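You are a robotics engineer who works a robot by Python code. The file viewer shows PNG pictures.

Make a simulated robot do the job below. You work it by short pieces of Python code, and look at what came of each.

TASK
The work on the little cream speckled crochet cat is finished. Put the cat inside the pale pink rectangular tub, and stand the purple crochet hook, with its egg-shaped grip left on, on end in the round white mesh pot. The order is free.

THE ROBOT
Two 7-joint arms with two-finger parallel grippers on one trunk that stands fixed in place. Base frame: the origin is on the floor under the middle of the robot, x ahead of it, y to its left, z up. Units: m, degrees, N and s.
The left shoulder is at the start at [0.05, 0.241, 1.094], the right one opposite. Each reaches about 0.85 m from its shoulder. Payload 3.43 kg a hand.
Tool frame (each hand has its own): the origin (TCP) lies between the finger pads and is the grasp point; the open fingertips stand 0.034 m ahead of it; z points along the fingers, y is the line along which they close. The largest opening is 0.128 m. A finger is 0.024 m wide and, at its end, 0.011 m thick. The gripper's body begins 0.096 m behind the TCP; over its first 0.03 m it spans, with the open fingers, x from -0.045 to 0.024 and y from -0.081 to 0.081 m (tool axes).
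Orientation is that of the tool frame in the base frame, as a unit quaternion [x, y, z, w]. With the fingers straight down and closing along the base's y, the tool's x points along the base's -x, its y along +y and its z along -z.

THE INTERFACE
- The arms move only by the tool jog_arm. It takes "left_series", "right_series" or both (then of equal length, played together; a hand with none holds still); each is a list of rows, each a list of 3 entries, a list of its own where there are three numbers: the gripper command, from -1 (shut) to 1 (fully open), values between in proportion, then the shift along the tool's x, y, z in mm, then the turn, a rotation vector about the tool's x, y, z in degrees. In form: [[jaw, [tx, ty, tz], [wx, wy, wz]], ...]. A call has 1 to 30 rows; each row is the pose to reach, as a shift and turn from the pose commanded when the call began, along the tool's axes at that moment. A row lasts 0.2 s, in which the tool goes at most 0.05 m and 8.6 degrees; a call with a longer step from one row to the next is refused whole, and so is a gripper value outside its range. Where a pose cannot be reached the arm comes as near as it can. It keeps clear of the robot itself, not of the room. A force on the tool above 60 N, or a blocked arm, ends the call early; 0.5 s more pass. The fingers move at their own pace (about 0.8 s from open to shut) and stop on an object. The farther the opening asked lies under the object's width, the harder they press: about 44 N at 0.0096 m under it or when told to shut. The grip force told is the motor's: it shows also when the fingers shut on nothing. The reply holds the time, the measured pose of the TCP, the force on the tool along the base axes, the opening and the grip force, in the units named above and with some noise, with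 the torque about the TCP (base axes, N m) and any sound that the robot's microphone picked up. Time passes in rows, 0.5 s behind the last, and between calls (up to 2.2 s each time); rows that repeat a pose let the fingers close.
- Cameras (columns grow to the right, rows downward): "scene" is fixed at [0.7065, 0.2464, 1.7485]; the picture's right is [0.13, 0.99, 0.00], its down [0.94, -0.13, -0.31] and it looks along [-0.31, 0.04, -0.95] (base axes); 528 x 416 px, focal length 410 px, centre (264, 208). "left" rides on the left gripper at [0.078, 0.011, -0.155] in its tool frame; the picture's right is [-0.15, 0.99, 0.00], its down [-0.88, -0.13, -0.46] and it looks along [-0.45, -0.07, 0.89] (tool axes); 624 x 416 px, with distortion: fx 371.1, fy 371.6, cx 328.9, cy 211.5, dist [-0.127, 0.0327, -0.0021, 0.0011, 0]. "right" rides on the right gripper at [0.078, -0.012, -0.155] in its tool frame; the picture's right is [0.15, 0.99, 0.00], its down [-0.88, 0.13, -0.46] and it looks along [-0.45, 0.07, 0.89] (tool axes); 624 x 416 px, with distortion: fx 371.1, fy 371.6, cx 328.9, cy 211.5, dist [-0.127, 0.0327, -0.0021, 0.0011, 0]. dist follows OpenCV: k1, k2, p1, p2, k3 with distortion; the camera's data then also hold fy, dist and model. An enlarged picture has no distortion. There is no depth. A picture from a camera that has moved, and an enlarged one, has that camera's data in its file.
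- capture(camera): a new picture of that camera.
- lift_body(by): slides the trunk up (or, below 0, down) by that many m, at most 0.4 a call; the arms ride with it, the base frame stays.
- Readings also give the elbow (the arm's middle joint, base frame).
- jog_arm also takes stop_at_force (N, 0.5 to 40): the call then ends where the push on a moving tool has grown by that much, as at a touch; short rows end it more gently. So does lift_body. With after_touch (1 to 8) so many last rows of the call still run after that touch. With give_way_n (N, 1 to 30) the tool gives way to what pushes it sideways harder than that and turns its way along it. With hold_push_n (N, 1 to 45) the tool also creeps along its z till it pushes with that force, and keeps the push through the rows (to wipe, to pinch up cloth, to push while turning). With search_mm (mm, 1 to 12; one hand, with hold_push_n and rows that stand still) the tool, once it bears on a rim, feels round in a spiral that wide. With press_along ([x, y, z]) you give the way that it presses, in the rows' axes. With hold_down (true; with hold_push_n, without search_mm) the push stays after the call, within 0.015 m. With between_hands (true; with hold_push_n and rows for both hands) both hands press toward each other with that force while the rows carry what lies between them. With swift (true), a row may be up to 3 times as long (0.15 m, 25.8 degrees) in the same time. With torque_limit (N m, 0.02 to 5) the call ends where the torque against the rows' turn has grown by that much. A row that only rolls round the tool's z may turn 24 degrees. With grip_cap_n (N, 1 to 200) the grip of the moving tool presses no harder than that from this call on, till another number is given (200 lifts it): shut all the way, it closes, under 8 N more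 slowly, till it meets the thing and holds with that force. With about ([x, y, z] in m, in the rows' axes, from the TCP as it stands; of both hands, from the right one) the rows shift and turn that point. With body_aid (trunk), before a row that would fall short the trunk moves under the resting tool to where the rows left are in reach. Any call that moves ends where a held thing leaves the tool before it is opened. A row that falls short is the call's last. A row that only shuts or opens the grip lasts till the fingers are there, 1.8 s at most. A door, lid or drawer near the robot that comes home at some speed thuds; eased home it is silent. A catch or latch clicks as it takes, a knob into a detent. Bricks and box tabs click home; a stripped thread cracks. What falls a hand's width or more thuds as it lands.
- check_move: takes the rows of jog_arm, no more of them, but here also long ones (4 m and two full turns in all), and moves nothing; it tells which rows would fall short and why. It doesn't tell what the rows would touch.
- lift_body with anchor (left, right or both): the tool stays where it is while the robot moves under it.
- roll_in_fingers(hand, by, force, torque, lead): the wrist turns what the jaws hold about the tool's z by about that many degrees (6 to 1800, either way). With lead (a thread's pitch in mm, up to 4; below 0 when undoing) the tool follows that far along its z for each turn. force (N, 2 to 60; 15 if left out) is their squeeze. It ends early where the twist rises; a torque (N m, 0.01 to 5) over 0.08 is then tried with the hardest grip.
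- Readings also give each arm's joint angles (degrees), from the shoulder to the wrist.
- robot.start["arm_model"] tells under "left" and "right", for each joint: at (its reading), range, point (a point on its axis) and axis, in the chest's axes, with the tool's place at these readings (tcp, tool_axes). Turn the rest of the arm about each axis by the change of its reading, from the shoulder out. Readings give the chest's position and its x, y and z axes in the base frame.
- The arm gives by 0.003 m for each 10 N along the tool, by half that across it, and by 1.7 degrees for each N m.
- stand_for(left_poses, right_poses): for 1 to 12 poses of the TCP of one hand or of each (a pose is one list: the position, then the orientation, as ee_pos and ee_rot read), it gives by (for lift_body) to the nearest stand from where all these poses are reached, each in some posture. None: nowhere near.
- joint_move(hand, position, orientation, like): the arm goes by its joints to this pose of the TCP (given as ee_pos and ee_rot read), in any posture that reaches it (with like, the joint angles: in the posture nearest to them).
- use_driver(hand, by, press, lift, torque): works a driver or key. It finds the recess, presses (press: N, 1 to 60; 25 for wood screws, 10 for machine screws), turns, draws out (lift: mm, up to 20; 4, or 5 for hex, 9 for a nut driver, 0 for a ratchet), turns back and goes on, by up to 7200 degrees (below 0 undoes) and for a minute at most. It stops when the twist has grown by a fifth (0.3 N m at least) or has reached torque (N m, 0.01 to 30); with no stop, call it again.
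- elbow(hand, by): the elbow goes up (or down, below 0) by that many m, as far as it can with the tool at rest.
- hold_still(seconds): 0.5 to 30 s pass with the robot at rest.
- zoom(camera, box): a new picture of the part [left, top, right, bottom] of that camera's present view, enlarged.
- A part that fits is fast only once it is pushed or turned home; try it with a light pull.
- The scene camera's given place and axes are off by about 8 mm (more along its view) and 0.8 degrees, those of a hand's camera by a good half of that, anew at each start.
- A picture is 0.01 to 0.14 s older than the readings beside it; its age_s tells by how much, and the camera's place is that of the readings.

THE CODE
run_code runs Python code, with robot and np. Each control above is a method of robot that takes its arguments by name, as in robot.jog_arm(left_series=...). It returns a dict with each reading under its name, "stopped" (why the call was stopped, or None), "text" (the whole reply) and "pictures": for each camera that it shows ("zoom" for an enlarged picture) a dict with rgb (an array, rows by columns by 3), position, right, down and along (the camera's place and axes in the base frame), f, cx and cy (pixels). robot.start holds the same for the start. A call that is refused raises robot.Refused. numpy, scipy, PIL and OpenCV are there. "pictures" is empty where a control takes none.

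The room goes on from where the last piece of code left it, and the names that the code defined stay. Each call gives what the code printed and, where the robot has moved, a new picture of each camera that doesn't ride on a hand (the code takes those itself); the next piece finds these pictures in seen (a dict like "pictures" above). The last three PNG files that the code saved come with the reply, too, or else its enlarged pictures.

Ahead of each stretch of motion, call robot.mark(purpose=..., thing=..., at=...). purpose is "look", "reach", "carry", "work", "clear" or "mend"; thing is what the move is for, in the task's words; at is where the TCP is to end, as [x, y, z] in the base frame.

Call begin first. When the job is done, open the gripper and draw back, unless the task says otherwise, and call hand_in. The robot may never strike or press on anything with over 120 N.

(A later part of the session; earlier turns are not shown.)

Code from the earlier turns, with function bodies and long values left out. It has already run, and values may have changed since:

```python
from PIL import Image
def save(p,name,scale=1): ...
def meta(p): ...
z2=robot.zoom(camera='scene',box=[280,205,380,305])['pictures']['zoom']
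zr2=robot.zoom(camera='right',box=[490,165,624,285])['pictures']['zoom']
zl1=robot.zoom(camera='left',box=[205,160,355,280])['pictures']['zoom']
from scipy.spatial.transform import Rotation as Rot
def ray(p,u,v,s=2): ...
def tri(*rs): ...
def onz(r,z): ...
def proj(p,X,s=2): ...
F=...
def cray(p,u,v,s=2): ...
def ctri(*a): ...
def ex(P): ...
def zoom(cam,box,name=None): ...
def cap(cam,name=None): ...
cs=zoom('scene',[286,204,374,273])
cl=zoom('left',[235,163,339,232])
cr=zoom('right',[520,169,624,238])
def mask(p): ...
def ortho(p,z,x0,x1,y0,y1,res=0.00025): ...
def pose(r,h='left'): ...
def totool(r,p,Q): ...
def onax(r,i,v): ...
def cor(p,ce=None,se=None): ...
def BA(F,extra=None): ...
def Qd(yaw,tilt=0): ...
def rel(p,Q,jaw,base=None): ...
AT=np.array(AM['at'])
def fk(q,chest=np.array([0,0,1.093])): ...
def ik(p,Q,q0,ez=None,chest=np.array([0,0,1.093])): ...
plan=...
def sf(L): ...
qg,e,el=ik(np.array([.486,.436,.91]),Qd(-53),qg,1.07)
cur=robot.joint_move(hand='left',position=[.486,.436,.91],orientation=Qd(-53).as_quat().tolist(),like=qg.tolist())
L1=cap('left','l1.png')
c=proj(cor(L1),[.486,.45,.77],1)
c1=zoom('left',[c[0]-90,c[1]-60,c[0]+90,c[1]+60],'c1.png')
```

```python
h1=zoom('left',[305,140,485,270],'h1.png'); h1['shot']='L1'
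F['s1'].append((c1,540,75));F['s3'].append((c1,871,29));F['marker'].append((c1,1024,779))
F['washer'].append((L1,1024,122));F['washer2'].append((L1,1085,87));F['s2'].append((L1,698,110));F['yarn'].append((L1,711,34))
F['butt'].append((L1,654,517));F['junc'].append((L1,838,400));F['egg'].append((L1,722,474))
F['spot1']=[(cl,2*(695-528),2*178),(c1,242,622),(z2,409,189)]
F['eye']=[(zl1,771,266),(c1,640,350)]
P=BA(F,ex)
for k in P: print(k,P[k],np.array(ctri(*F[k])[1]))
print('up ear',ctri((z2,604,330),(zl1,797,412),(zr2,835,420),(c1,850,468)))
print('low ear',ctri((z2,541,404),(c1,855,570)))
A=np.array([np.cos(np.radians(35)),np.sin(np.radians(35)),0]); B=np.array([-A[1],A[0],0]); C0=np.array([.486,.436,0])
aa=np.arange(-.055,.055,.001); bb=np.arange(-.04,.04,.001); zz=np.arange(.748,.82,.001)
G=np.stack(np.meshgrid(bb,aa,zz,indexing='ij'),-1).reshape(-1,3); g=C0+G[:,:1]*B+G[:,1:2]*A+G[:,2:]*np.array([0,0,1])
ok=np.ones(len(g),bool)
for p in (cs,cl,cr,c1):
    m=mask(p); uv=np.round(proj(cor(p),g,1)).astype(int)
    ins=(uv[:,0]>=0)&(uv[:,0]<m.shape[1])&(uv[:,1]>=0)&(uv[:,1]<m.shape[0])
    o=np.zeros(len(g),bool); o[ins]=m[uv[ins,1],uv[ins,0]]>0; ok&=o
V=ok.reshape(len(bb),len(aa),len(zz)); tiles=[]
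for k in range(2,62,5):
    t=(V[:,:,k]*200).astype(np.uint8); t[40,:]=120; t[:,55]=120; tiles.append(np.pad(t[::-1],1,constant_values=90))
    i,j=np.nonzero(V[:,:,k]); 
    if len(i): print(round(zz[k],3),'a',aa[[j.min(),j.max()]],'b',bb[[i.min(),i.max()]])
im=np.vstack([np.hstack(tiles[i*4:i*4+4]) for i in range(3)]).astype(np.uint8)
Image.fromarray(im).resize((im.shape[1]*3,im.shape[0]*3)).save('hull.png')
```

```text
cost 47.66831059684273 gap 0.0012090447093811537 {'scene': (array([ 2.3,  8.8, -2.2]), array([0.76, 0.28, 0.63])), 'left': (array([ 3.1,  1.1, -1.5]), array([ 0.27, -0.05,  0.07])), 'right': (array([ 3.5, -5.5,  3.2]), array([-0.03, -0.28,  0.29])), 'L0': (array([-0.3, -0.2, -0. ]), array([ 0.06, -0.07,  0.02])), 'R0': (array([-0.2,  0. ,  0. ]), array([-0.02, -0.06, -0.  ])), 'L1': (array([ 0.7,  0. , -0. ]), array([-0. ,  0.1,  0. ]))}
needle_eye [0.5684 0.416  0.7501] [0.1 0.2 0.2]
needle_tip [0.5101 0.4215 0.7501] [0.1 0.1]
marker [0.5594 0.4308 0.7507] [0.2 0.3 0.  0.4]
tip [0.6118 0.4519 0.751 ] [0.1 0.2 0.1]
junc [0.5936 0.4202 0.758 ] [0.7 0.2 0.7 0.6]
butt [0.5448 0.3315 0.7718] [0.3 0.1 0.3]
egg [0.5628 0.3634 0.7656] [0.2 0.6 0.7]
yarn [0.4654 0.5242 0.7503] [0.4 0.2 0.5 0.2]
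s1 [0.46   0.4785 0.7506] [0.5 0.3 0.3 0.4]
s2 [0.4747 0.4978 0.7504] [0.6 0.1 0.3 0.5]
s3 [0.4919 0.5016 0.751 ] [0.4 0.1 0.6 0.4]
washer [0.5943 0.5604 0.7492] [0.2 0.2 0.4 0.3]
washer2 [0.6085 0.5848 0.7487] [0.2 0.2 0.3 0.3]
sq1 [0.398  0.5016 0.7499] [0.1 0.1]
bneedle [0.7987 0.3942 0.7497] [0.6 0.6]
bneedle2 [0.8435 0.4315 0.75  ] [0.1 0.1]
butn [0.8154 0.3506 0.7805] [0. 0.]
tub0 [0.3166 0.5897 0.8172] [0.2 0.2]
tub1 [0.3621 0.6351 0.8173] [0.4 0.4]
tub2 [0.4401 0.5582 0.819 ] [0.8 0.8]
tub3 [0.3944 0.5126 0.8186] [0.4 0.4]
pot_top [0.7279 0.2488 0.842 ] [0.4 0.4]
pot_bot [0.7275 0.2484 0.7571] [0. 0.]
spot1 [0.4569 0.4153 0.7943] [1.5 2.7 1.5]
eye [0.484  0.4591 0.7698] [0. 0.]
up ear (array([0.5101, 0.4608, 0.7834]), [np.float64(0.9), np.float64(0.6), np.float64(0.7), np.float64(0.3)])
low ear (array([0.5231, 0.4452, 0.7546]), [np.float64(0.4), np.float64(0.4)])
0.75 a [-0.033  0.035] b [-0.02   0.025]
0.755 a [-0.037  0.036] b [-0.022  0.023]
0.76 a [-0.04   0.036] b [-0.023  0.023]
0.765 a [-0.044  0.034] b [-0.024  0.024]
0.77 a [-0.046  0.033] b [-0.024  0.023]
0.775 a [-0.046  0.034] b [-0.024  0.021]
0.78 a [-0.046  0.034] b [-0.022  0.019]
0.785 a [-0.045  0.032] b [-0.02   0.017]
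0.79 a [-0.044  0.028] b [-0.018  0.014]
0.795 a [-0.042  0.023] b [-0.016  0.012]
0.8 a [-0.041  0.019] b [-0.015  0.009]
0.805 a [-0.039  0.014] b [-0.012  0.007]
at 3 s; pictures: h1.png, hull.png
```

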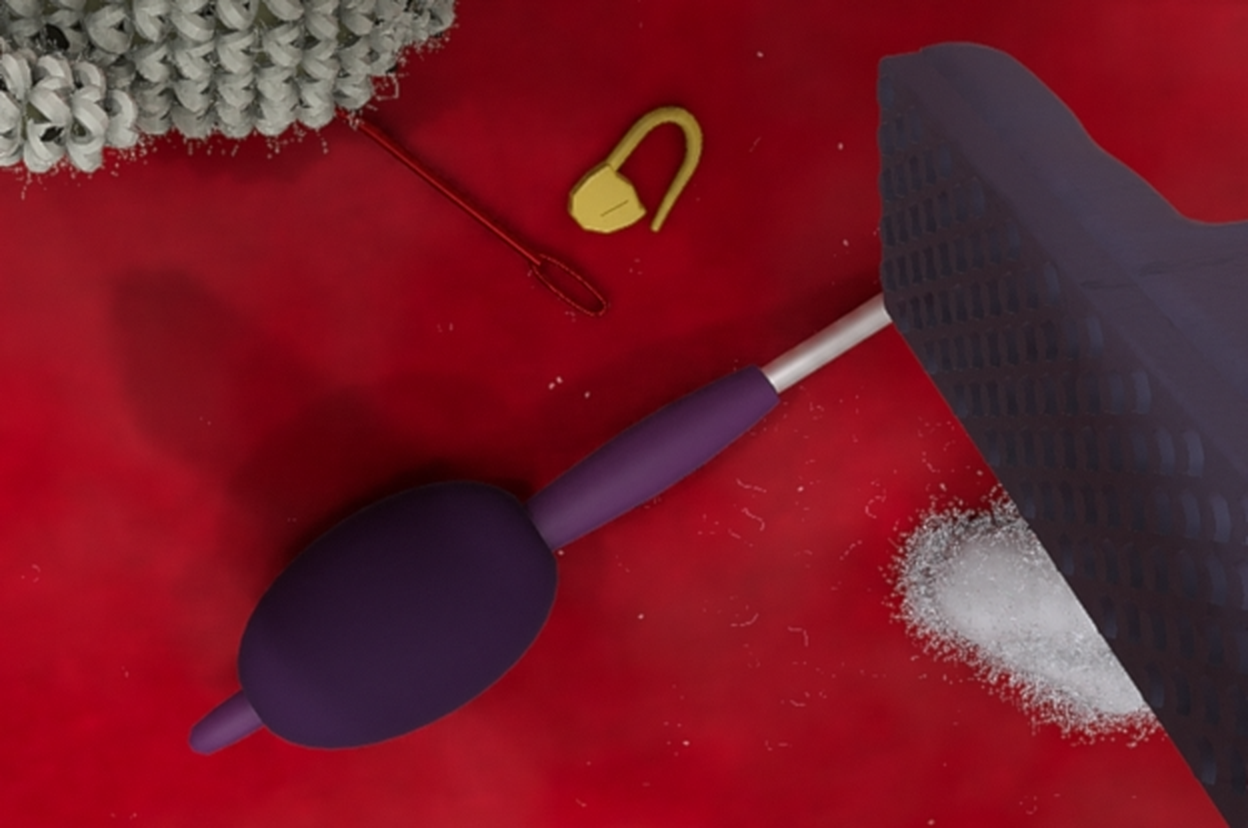

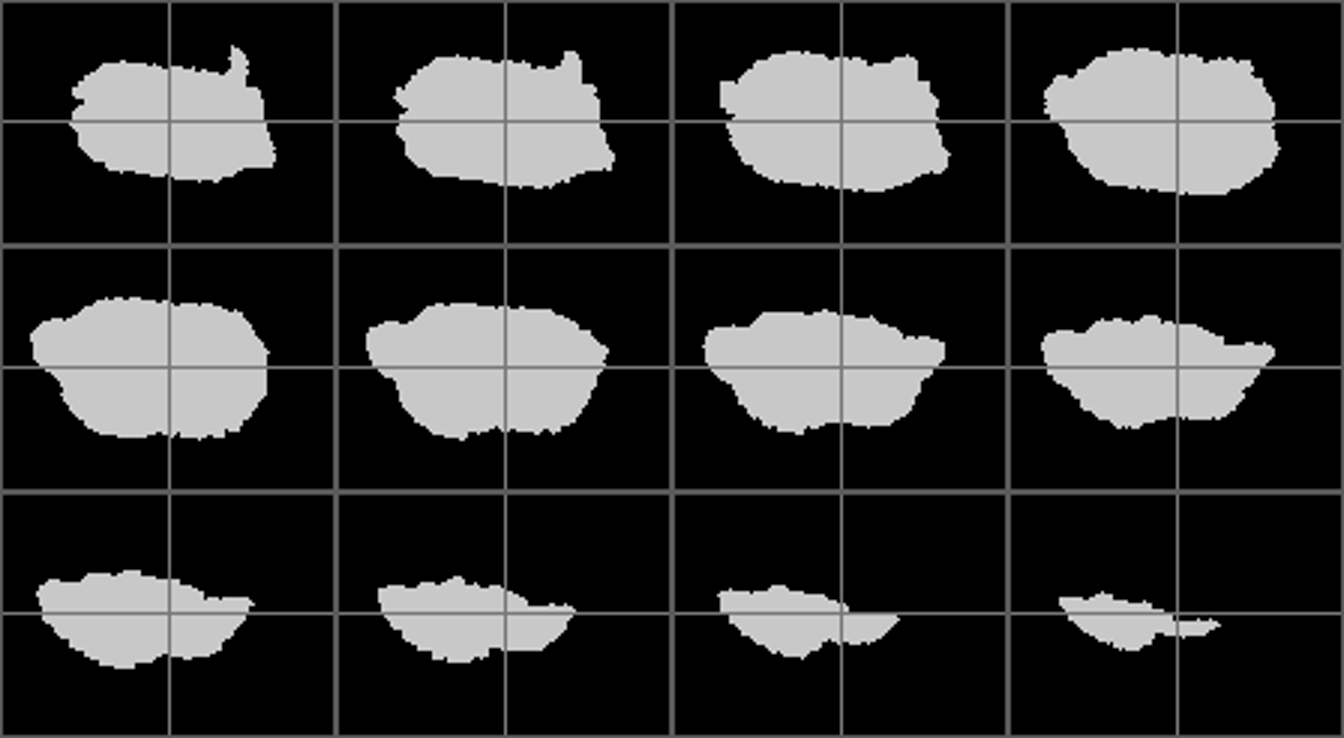

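```python
from scipy.spatial.transform import Slerp
from scipy.ndimage import gaussian_filter1d
def J(w): return float(np.clip(2*w/0.128-1,-1,1))
def path(wps,jaw0,dl=0.035,da=7.5,sm=0.8,base=None,nmin=2):
    pb,Qb=base or pose(cur)
    ps=np.array([pb]+[np.array(w[0],float) for w in wps]); Qs=Rot.concatenate([Qb]+[w[1] for w in wps]); js=[jaw0]+[w[2] for w in wps]
    T=np.concatenate([[0],np.cumsum([max(np.linalg.norm(ps[i+1]-ps[i])/dl,np.degrees((Qs[i].inv()*Qs[i+1]).magnitude())/da,1e-3) for i in range(len(wps))])])
    t=np.linspace(0,T[-1],600); X=np.stack([np.interp(t,T,ps[:,k]) for k in range(3)],1); q=Slerp(T,Qs)(t).as_quat()
    for i in range(1,len(q)):
        if q[i]@q[i-1]<0: q[i]*=-1
    Y=np.hstack([X,q])
    if sm and len(wps)>1:
        E=np.vstack([2*Y[0]-Y[:0:-1],Y,2*Y[-1]-Y[-2::-1]]); Y=gaussian_filter1d(E,sm*600/T[-1]*0.6,axis=0)[599:1199]
    n=nmin
    while True:
        w=np.minimum(1,np.minimum(np.arange(1,n+1)/2.2,np.arange(n,0,-1)/3.0))
        if w.sum()>=T[-1]: break
        n+=1
    s=np.cumsum(w)/w.sum()*T[-1]
    out=[(np.array([np.interp(x,t,Y[:,k]) for k in range(3)]),Rot.from_quat([np.interp(x,t,Y[:,k]) for k in range(3,7)]),float(np.interp(x,T,js))) for x in s]
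    return out
def rows(pl,base=None): return [rel(p,Q,j,base) for p,Q,j in pl]
def show(r):
    print('stopped',r['stopped'],{k:r[k] for k in r if k.startswith('left') or k=='chest position'}); print([l for l in r['text'].split('\n') if not l.startswith(('left_','right_','chest','trunk'))])
def go(pl,**kw):
    global cur
    cur=robot.jog_arm(left_series=rows(pl),**kw); show(cur)
def grip(j,n=1,**kw):
    global cur
    cur=robot.jog_arm(left_series=[[j,[0,0,0],[0,0,0]]]*n,**kw); show(cur)
gp=[.4794,.4351,.797]
robot.mark(purpose='reach',thing='crochet cat',at=gp)
pl=path([(gp,Qd(-57),J(.106))],1,dl=.03); print(len(pl))
go(pl)
L2=cap('left','l2.png'); L2['shot']='L2'
```

```text
6
stopped None {'left_ee_pos': [0.4791, 0.4356, 0.7963], 'left_ee_rot': [0.476, 0.879, 0.001, -0.002], 'left_wrist_force': [-0.4, -0.6, 0.3], 'left_torque': [0.0, 0.01, 0.01], 'left_width': 0.1049, 'left_grasp_force': 0.0, 'left_joint angles': [64.6, 64.4, -66.1, 85.5, 79.2, -90.0, -38.0], 'left_elbow': [0.1906, 0.5094, 1.0354], "left joints allow a turn about the tool's z of": [130.0, -210.0], 'chest position': [-0.0007, -0.0008, 1.0936]}
['time_s: 5.2', "left joints allow a turn about the tool's z of: [130.0, -210.0]"]
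at 5 s; pictures: scene, l2.png
```

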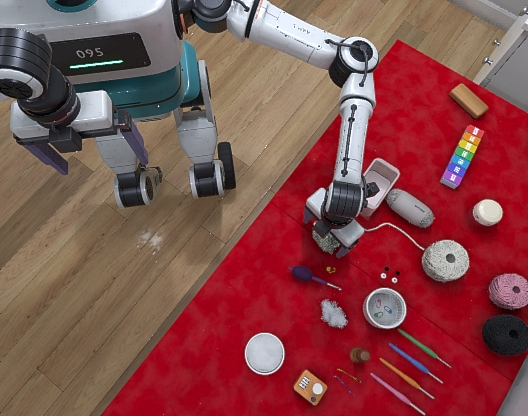

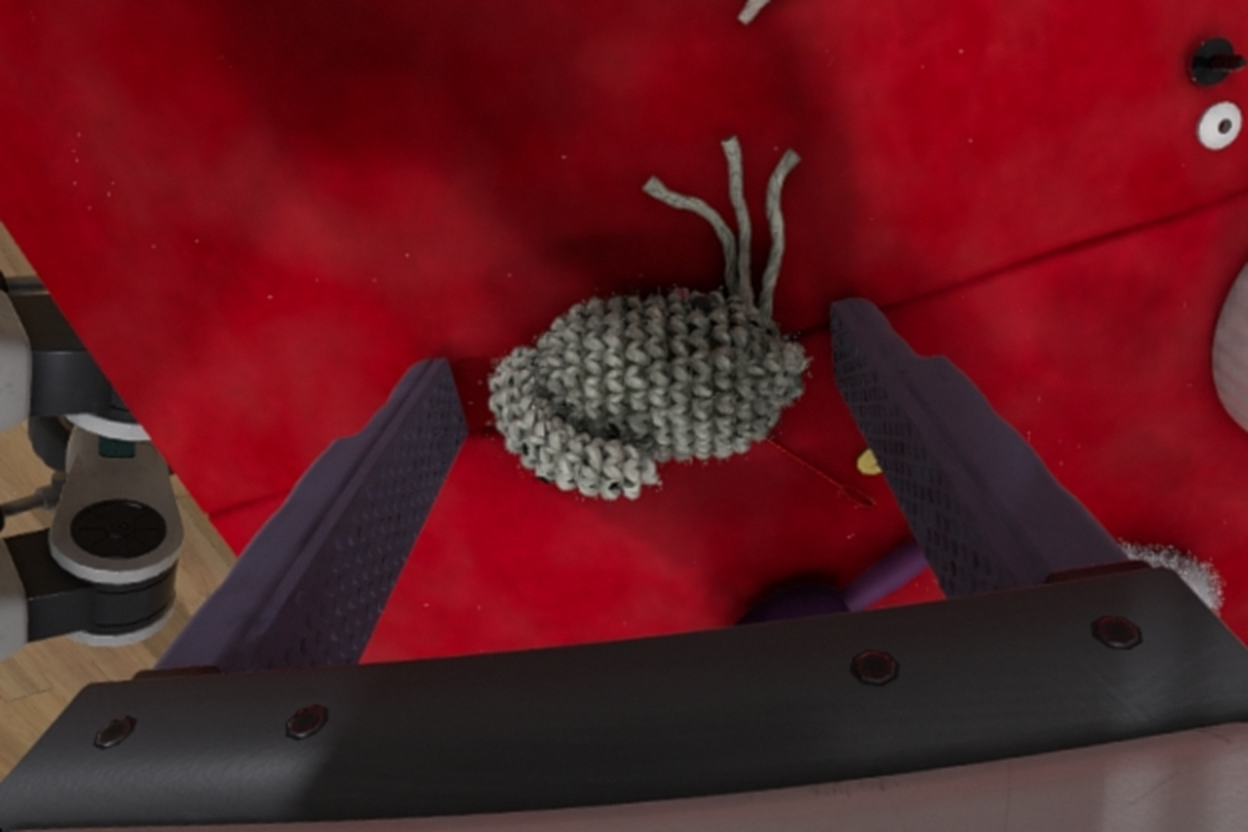

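```python
grip(-1,grip_cap_n=12)
L3=cap('left','l3.png')
```

```text
stopped None {'left_ee_pos': [0.479, 0.4346, 0.7962], 'left_ee_rot': [0.476, 0.879, 0.003, 0.0], 'left_wrist_force': [0.0, -0.5, 1.7], 'left_mean force': [0.22, 0.01, 0.27], 'left_torque': [-0.04, -0.02, -0.02], 'left_width': 0.0563, 'left_grasp_force': 8.3, 'left_joint angles': [64.6, 64.6, -66.1, 85.8, 79.1, -89.8, -37.9], 'left_elbow': [0.1906, 0.5094, 1.0354], "left joints allow a turn about the tool's z of": [130.0, -210.0], 'chest position': [-0.0007, -0.0009, 1.0936]}
['time_s: 9.1', "left joints allow a turn about the tool's z of: [130.0, -210.0]"]
at 9 s; pictures: scene, l3.png
```

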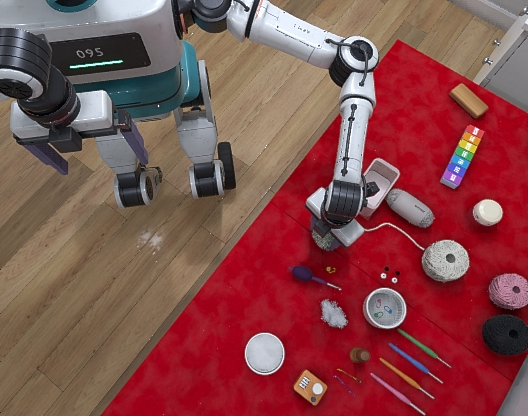

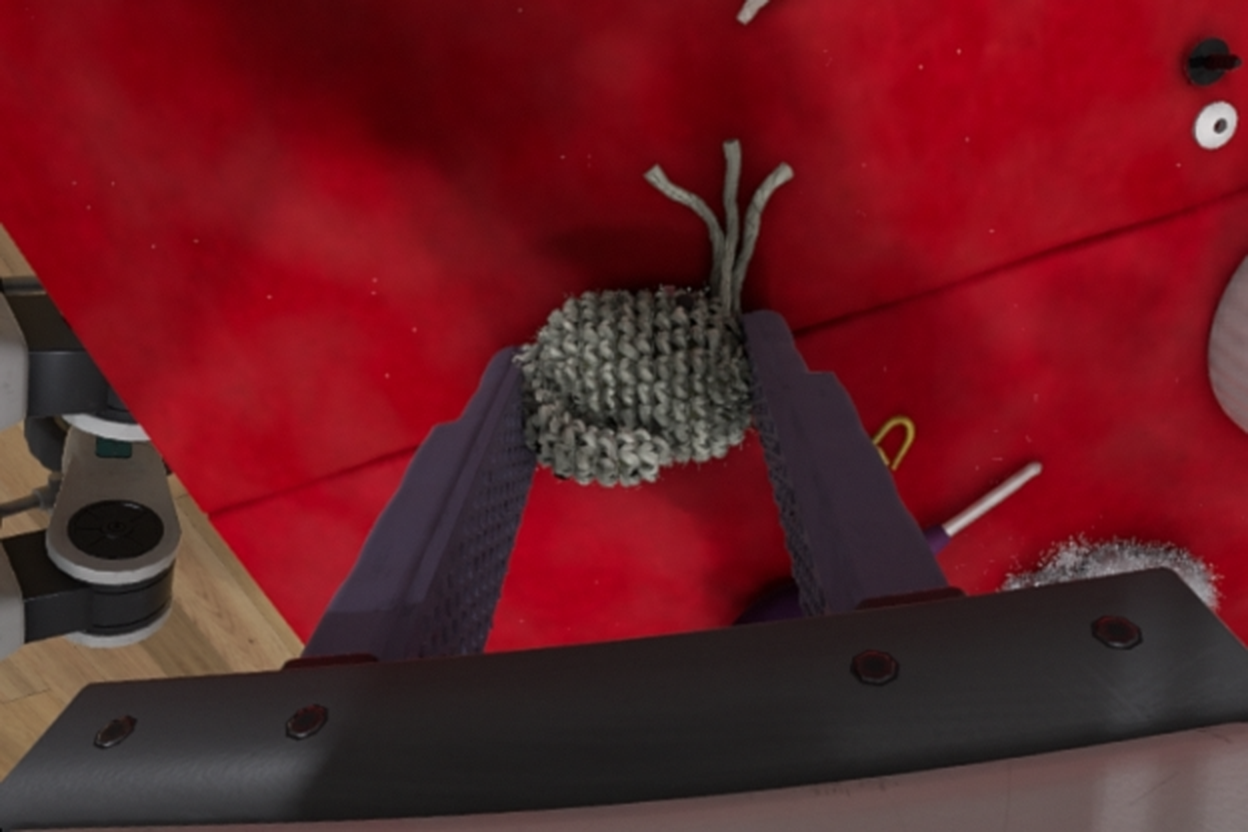

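```python
robot.mark(purpose='carry',thing='crochet cat',at=[.3783,.5739,.91])
pl=path([([.479,.435,.87],Qd(-57),-1),([.455,.468,.91],Qd(-25),-1),([.3783,.5739,.91],Qd(45.3),-1)],-1,da=8.2); print(len(pl))
print(robot.check_move(left_series=rows(pl))['text'])
go(pl)
L4=cap('left','l4.png'); L4['shot']='L4'
s4=zoom('scene',[320,120,450,240],'s4.png')
```

```text
17
every row is in reach
stopped None {'left_ee_pos': [0.3787, 0.5759, 0.9112], 'left_ee_rot': [-0.384, 0.923, -0.003, -0.001], 'left_wrist_force': [0.1, 0.3, -1.6], 'left_torque': [0.0, 0.04, 0.01], 'left_width': 0.0563, 'left_grasp_force': 7.8, 'left_joint angles': [66.2, 86.9, -55.3, 86.1, 88.3, -100.9, 43.9], 'left_elbow': [0.0872, 0.5513, 1.0901], "left joints allow a turn about the tool's z of": [210.0, -120.0], 'chest position': [-0.0006, -0.0008, 1.0936]}
['time_s: 13.0', "left joints allow a turn about the tool's z of: [210.0, -120.0]"]
at 13 s; pictures: scene, l4.png, s4.png
```

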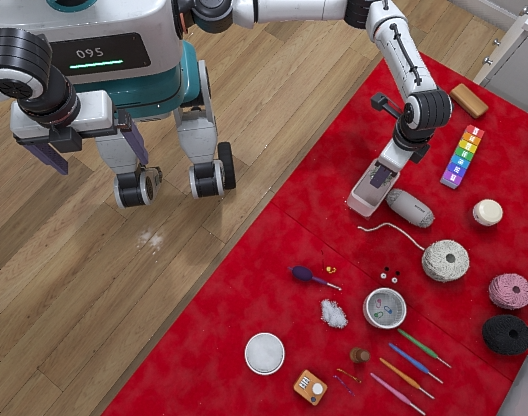

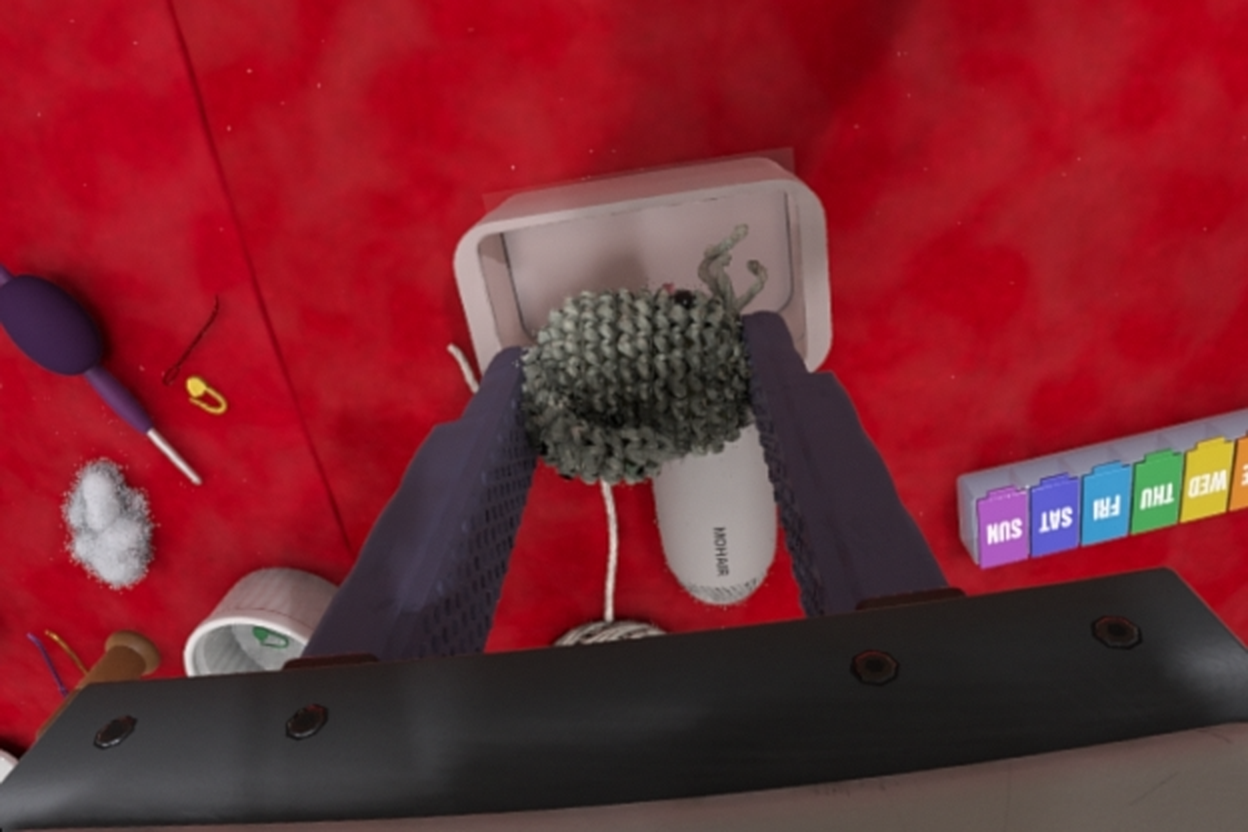

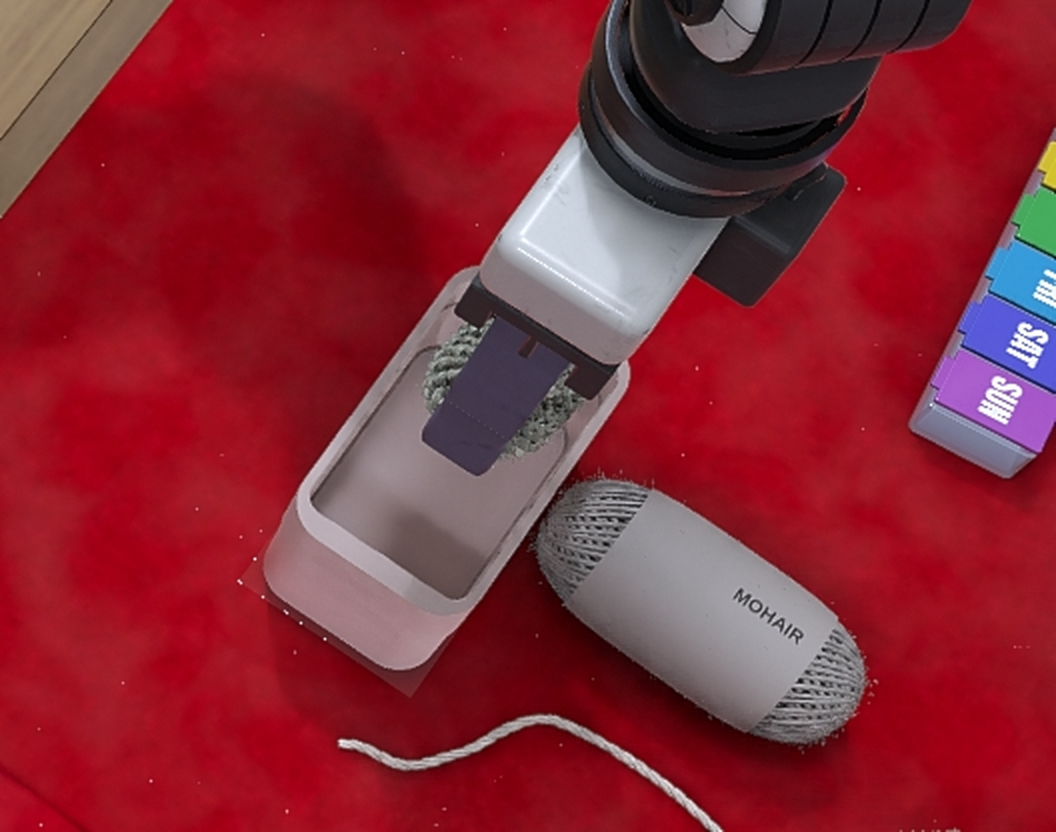

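```python
for k,uv in {'sq1':(484,195),'tip':(199,484),'junc':(150,430),'marker':(196,386),'needle_eye':(165,384),'needle_tip':(216,297),'yarn':(450,347)}.items(): F[k].append((L4,*uv))
for k,uv in {'s1':(648,184),'s2':(730,138),'s3':(795,154),'yarn':(742,20),'washer':(1220,125)}.items(): F[k].append((L2,*uv))
L3['shot']='L3'
for k,uv in {'tip':(1040,466),'junc':(945,531),'yarn':(741,19),'washer':(1215,125)}.items(): F[k].append((L3,*uv))
F.pop('spot1')
P=BA(F,ex)
for k in P: print(k,P[k],np.array(ctri(*F[k])[1]))
p,Q=pose(cur)
for uv in [(478,260),(520,229),(640,209),(770,190),(797,230),(806,340),(495,340)]:
    X=onz(cray(L4,*uv),.818); print(uv,X,Q.inv().apply(X-p))
for uv in [(742,230),(755,263),(620,290),(610,484)]:
    print(uv,[onax(totool(cray(L4,*uv),p,Q),2,z) for z in (0.0,.02,.06,.09)])
t4=zoom('left',[220,60,440,210],'t4.png')
```

```text
cost 39.02493191465231 gap 0.001375646782241047 {'scene': (array([-0.5, 11.5, -1.9]), array([0.97, 0.48, 0.6 ])), 'left': (array([ 3.4,  1.8, -2. ]), array([ 0.47, -0.14,  0.15])), 'right': (array([ 2.9, -5.1,  2.7]), array([ 0.07, -0.13,  0.35])), 'L0': (array([-0.,  0.,  0.]), array([0.  , 0.03, 0.  ])), 'R0': (array([-0.2, -0. , -0. ]), array([-0.01, -0.05,  0.02])), 'L1': (array([ 0.3, -0.2, -0.6]), array([0.04, 0.09, 0.  ])), 'L2': (array([ 0.1, -0.3,  0.3]), array([ 0.03, -0.03,  0.  ])), 'L3': (array([0.5, 0.7, 0.2]), array([-0.11,  0.05,  0.04])), 'L4': (array([-0.2, -0.6, -0.2]), array([ 0.17, -0.07,  0.05]))}
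needle_eye [0.5676 0.417  0.7511] [0.3 0.1 0.1 0.3]
needle_tip [0.5093 0.4226 0.751 ] [0.3 0.1 0.4]
marker [0.5583 0.4317 0.7518] [0.2 0.3 0.1 0.4 0.1]
tip [0.6109 0.4528 0.7523] [0.3 0.4 0.2 0.5 0.3]
junc [0.5925 0.4212 0.7584] [0.8 0.1 1.1 0.7 0.6 0.3]
butt [0.5439 0.3324 0.7723] [0.4 0.2 0.6]
egg [0.5619 0.3643 0.7662] [0.1 0.4 0.5]
yarn [0.4643 0.5252 0.752 ] [0.1 0.3 0.5 0.1 0.4 0.4 0.4]
s1 [0.4591 0.4794 0.7521] [0.4 0.4 0.2 0.2 0.3]
s2 [0.4738 0.4987 0.752 ] [0.6 0.  0.3 0.5 0.1]
s3 [0.4909 0.5024 0.7526] [0.5 0.1 0.7 0.3 0.3]
washer [0.5935 0.5613 0.7509] [0.  0.1 0.7 0.1 0.6 0.2]
washer2 [0.6075 0.5854 0.7503] [0.2 0.1 0.2 0.2]
sq1 [0.3974 0.5026 0.751 ] [0.3 0.1 0.2]
bneedle [0.7974 0.3948 0.7507] [0.6 0.6]
bneedle2 [0.8422 0.432  0.7509] [0.1 0.1]
butn [0.8143 0.3512 0.7811] [0. 0.]
tub0 [0.3163 0.5904 0.8195] [0.3 0.3]
tub1 [0.3617 0.6356 0.8195] [0.4 0.4]
tub2 [0.4395 0.559  0.8204] [0.8 0.8]
tub3 [0.3939 0.5135 0.82  ] [0.3 0.3]
pot_top [0.7271 0.2494 0.8424] [0.4 0.4]
pot_bot [0.7264 0.2492 0.7575] [0. 0.]
eye [0.483  0.4601 0.7718] [0. 0.]
(478, 260) [0.3996 0.519  0.818 ] [ 0.0252 -0.0545  0.0936]
(520, 229) [0.3821 0.5252 0.818 ] [ 0.0332 -0.0377  0.0935]
(640, 209) [0.3528 0.554  0.818 ] [0.0334 0.0034 0.0933]
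(770, 190) [0.3221 0.5846 0.818 ] [0.0333 0.0467 0.0931]
(797, 230) [0.3268 0.6004 0.818 ] [0.0188 0.0545 0.093 ]
(806, 340) [0.3546 0.6287 0.818 ] [-0.0208  0.0548  0.0929]
(495, 340) [0.4211 0.5391 0.818 ] [-0.0041 -0.0556  0.0935]
(742, 230) [array([0.0422, 0.0286, 0.    ]), array([0.0377, 0.0302, 0.02  ]), array([0.0288, 0.0335, 0.06  ]), array([0.0222, 0.0359, 0.09  ])]
(755, 263) [array([0.0347, 0.0306, 0.    ]), array([0.0293, 0.0325, 0.02  ]), array([0.0185, 0.0363, 0.06  ]), array([0.0104, 0.0391, 0.09  ])]
(620, 290) [array([0.0332, 0.001 , 0.    ]), array([ 0.0276, -0.0009,  0.02  ]), array([ 0.0164, -0.0047,  0.06  ]), array([ 0.008 , -0.0076,  0.09  ])]
(610, 484) [array([-0.0148, -0.01  ,  0.    ]), array([-0.0265, -0.0133,  0.02  ]), array([-0.0499, -0.0198,  0.06  ]), array([-0.0674, -0.0248,  0.09  ])]
at 13 s; pictures: t4.png
```

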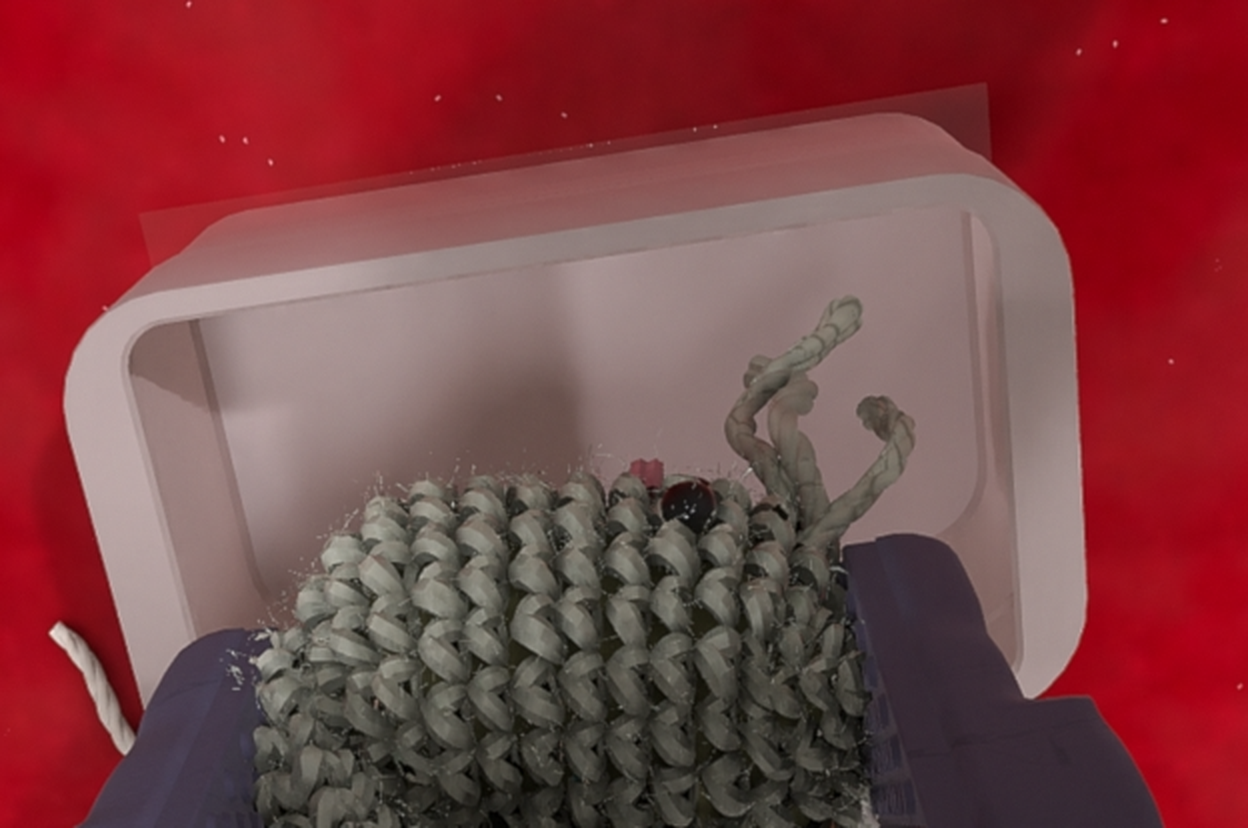

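```python
tp=[.3781,.5750,.803]
robot.mark(purpose='carry',thing='crochet cat',at=tp)
pl=path([(tp,Qd(45.2),-1)],-1,dl=.022); print(len(pl))
go(pl)
L5=cap('left','l5.png')
```

```text
7
stopped None {'left_ee_pos': [0.3784, 0.5738, 0.8013], 'left_ee_rot': [-0.383, 0.924, 0.002, -0.001], 'left_wrist_force': [0.2, 0.1, 0.6], 'left_torque': [-0.01, -0.05, 0.0], 'left_width': 0.0563, 'left_grasp_force': 7.6, 'left_joint angles': [54.5, 87.2, -62.9, 86.8, 88.7, -81.7, 44.4], 'left_elbow': [0.0841, 0.5516, 1.0798], "left joints allow a turn about the tool's z of": [210.0, -120.0], 'chest position': [-0.0007, -0.0008, 1.0936]}
['time_s: 14.9', "left joints allow a turn about the tool's z of: [210.0, -120.0]"]
at 15 s; pictures: scene, l5.png
```

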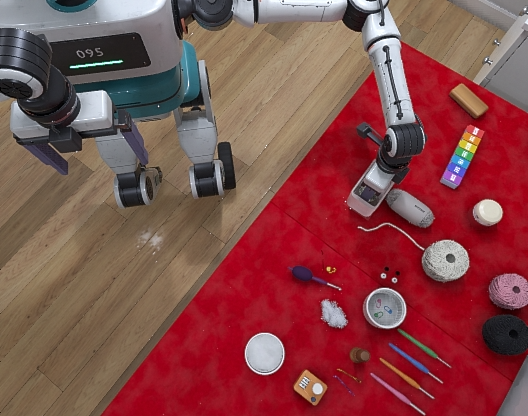

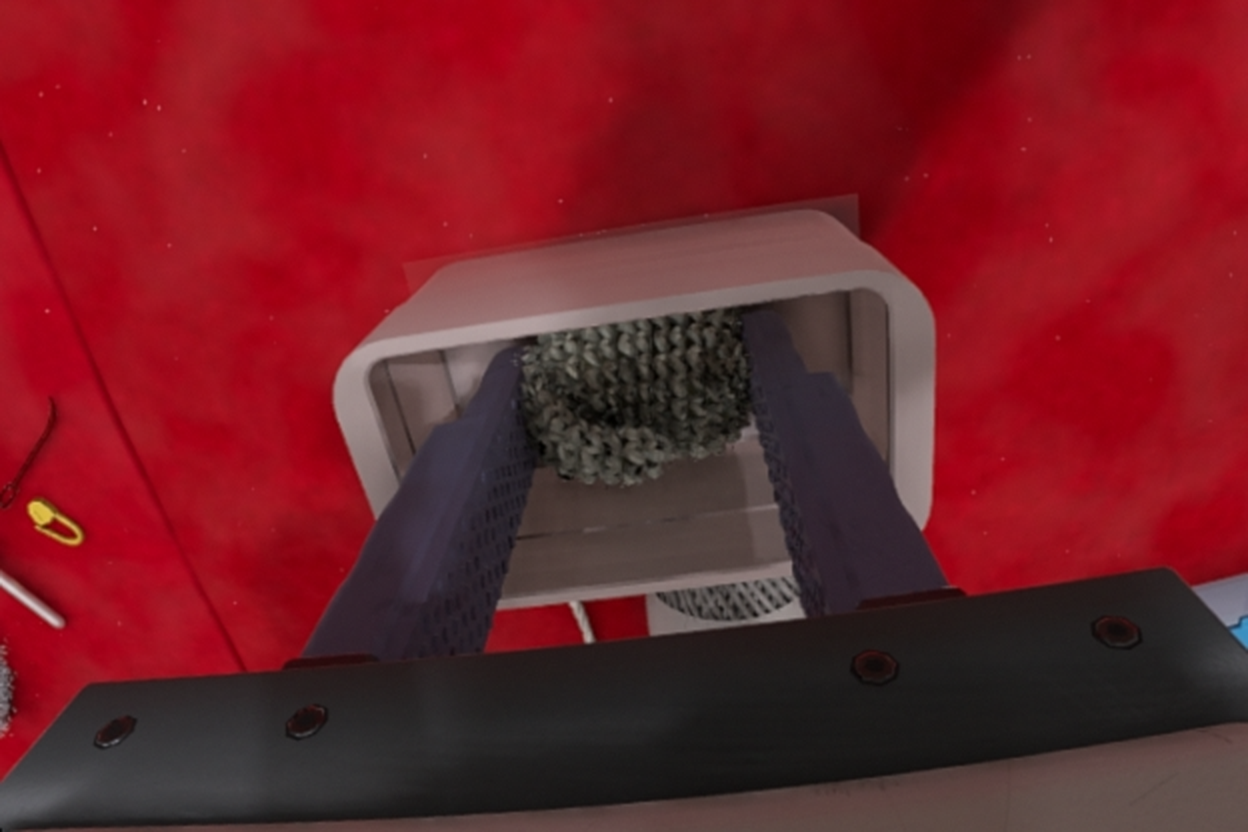

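```python
robot.mark(purpose='clear',thing='crochet cat',at=[.378,.5745,.89])
Qt=Qd(45.2); xy=[.3781,.5745]
pl=[(np.array(xy+[z]),Qt,J(w)) for z,w in [(.8015,.068),(.8015,.068),(.803,.068),(.809,.068),(.815,.072),(.819,.079),(.823,.079),(.832,.079),(.852,.079),(.875,.079),(.89,.079)]]
go(pl)
L6=cap('left','l6.png'); L6['shot']='L6'
```

```text
stopped None {'left_ee_pos': [0.3798, 0.573, 0.8917], 'left_ee_rot': [-0.386, 0.922, -0.001, 0.002], 'left_wrist_force': [0.2, 0.1, 1.1], 'left_torque': [0.0, 0.03, -0.03], 'left_width': 0.0794, 'left_grasp_force': 0.1, 'left_joint angles': [61.6, 87.8, -54.5, 87.6, 88.6, -96.9, 44.8], 'left_elbow': [0.0784, 0.5477, 1.0936], "left joints allow a turn about the tool's z of": [210.0, -120.0], 'chest position': [-0.0007, -0.0008, 1.0936]}
['time_s: 17.5', "left joints allow a turn about the tool's z of: [210.0, -120.0]"]
at 18 s; pictures: scene, l6.png
```

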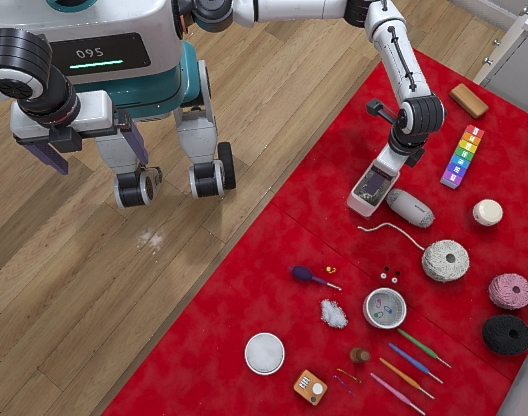

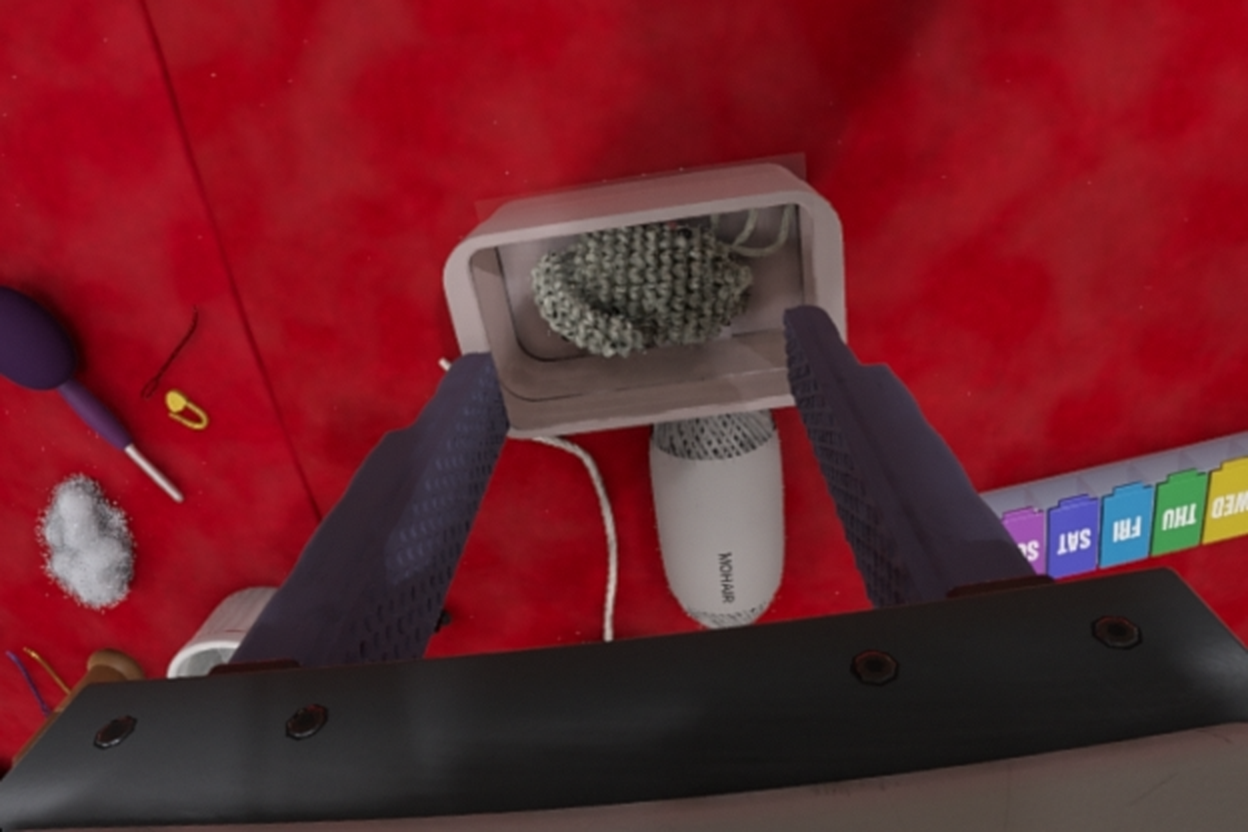

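```python
U=P['tip']-P['butt']; Lh=np.linalg.norm(U); U/=Lh; print(Lh,U,np.degrees(np.arctan2(U[1],U[0])))
def hgrasp(s,t,ztip=.752):
    Q=Qd(60.9,t); X=P['butt']+U*s; zt=Q.apply([0,0,1])
    zc=ztip+0.012*abs(np.sin(np.radians(t))); d=(X[2]-zc)/-zt[2]
    return X+zt*(d-0.034),Q,d
for t in (0,4,6,8,10,12):
    g,Q,d=hgrasp(.095,t)
    plan=[(g+[0,0,.07],Q),(g,Q),(g+[0,0,.08],Q),([.66,.33,.95],Qd(30,-40)),([.72,.249,.97],Qd(0,-78)),([.725,.249,.86],Qd(0,-78))]
    print(t,g,round(d,4),robot.check_move(left_series=[rel(p,Q,0) for p,Q in plan])['text'])
# handle profile
a=np.asarray(h1['rgb']).astype(float); m=(a[...,2]>0.62*a[...,0])
N=np.cross(U,(P['junc']-cor(h1)['position'])); N/=np.linalg.norm(N)
for s in np.arange(0.004,.12,.004):
    o=np.arange(-.02,.02,.0001); uv=np.round(proj(cor(h1),P['butt']+U*s+o[:,None]*N,1)-.5).astype(int); k=m[np.clip(uv[:,1],0,413),uv[:,0]]
    print(round(s,3),round(k.sum()*.1,1),round(o[k].mean()*1000,1),end=' | ')
```

```text
0.13923899839161016 [ 0.4811  0.8647 -0.1439] 60.90838349560484
0 [0.5896 0.4146 0.786 ] 0.0067 every row is in reach
4 [0.5906 0.4163 0.7868] 0.0058 every row is in reach
6 [0.5911 0.4172 0.7871] 0.0054 every row is in reach
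8 [0.5916 0.4181 0.7873] 0.005 every row is in reach
10 [0.5921 0.419  0.7876] 0.0046 every row is in reach
12 [0.5927 0.42   0.7878] 0.0043 every row is in reach
0.004 4.8 0.2 | 0.008 5.7 0.3 | 0.012 10.2 0.3 | 0.016 19.6 0.2 | 0.02 24.6 0.2 | 0.024 27.8 0.1 | 0.028 30.3 0.3 | 0.032 31.7 0.3 | 0.036 32.0 0.0 | 0.04 32.0 0.0 | 0.044 31.3 -0.0 | 0.048 30.2 0.1 | 0.052 27.7 0.3 | 0.056 23.4 0.2 | 0.06 16.1 0.2 | 0.064 8.3 0.3 | 0.068 8.8 0.1 | 0.072 9.2 0.2 | 0.076 9.8 0.1 | 0.08 10.3 0.2 | 0.084 10.3 0.2 | 0.088 9.8 0.2 | 0.092 9.2 0.1 | 0.096 8.1 0.2 | 0.1 6.9 0.1 | 0.104 3.8 -0.1 | 0.108 3.5 -0.0 | 0.112 3.6 -0.2 | 0.116 3.7 -0.0 |
at 18 s; pictures: scene
```

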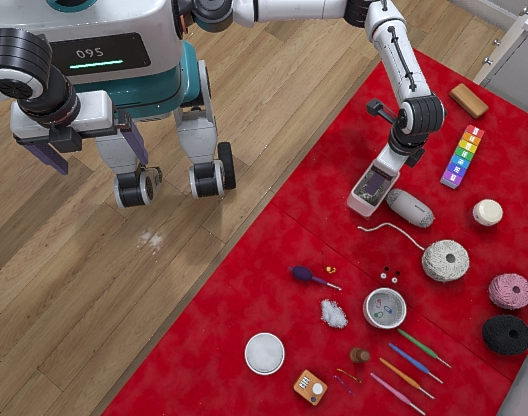

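```python
g,Qg,d=hgrasp(.096,5,.7515)
pre=g-Qg.apply([0,0,.04])
robot.mark(purpose='reach',thing='purple crochet hook',at=g.tolist())
pl=path([([.56,.445,.875],Qd(58,4),J(.032)),(pre,Qg,J(.026))],J(.079),dl=.04,sm=1.2); print(len(pl))
go(pl)
L7=cap('left','l7.png'); L7['shot']='L7'
h7=zoom('left',[200,40,450,230],'h7.png'); h7['shot']='L7'
for k in ('butt','egg','junc','tip','needle_eye','needle_tip','marker'): print(k,proj(cor(h7),P[k]),proj(cor(L7),P[k]))
```

```text
9
stopped None {'left_ee_pos': [0.5899, 0.4216, 0.8241], 'left_ee_rot': [-0.504, 0.862, -0.02, -0.041], 'left_wrist_force': [-0.3, -0.4, 0.2], 'left_torque': [0.01, 0.01, 0.01], 'left_width': 0.0491, 'left_grasp_force': 0.0, 'left_joint angles': [75.2, 36.5, -56.8, 39.6, 68.0, -98.7, 59.5], 'left_elbow': [0.3014, 0.4123, 1.037], "left joints allow a turn about the tool's z of": [230.0, -110.0], 'chest position': [-0.0007, -0.0008, 1.0936]}
['time_s: 19.8', "left joints allow a turn about the tool's z of: [230.0, -110.0]"]
butt [ 469.8597 -182.094 ] [579.2178  -3.1164]
egg [526.9754 139.3278] [603.9578 137.8144]
junc [612.0926 587.0339] [643.4527 346.391 ]
tip [644.2631 790.3426] [658.771 443.252]
needle_eye [724.7973 456.2694] [696.9503 284.4491]
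needle_tip [1070.4174  240.8006] [857.668  185.7434]
marker [831.0981 495.7589] [747.3426 303.2225]
at 21 s; pictures: scene, l7.png, h7.png
```

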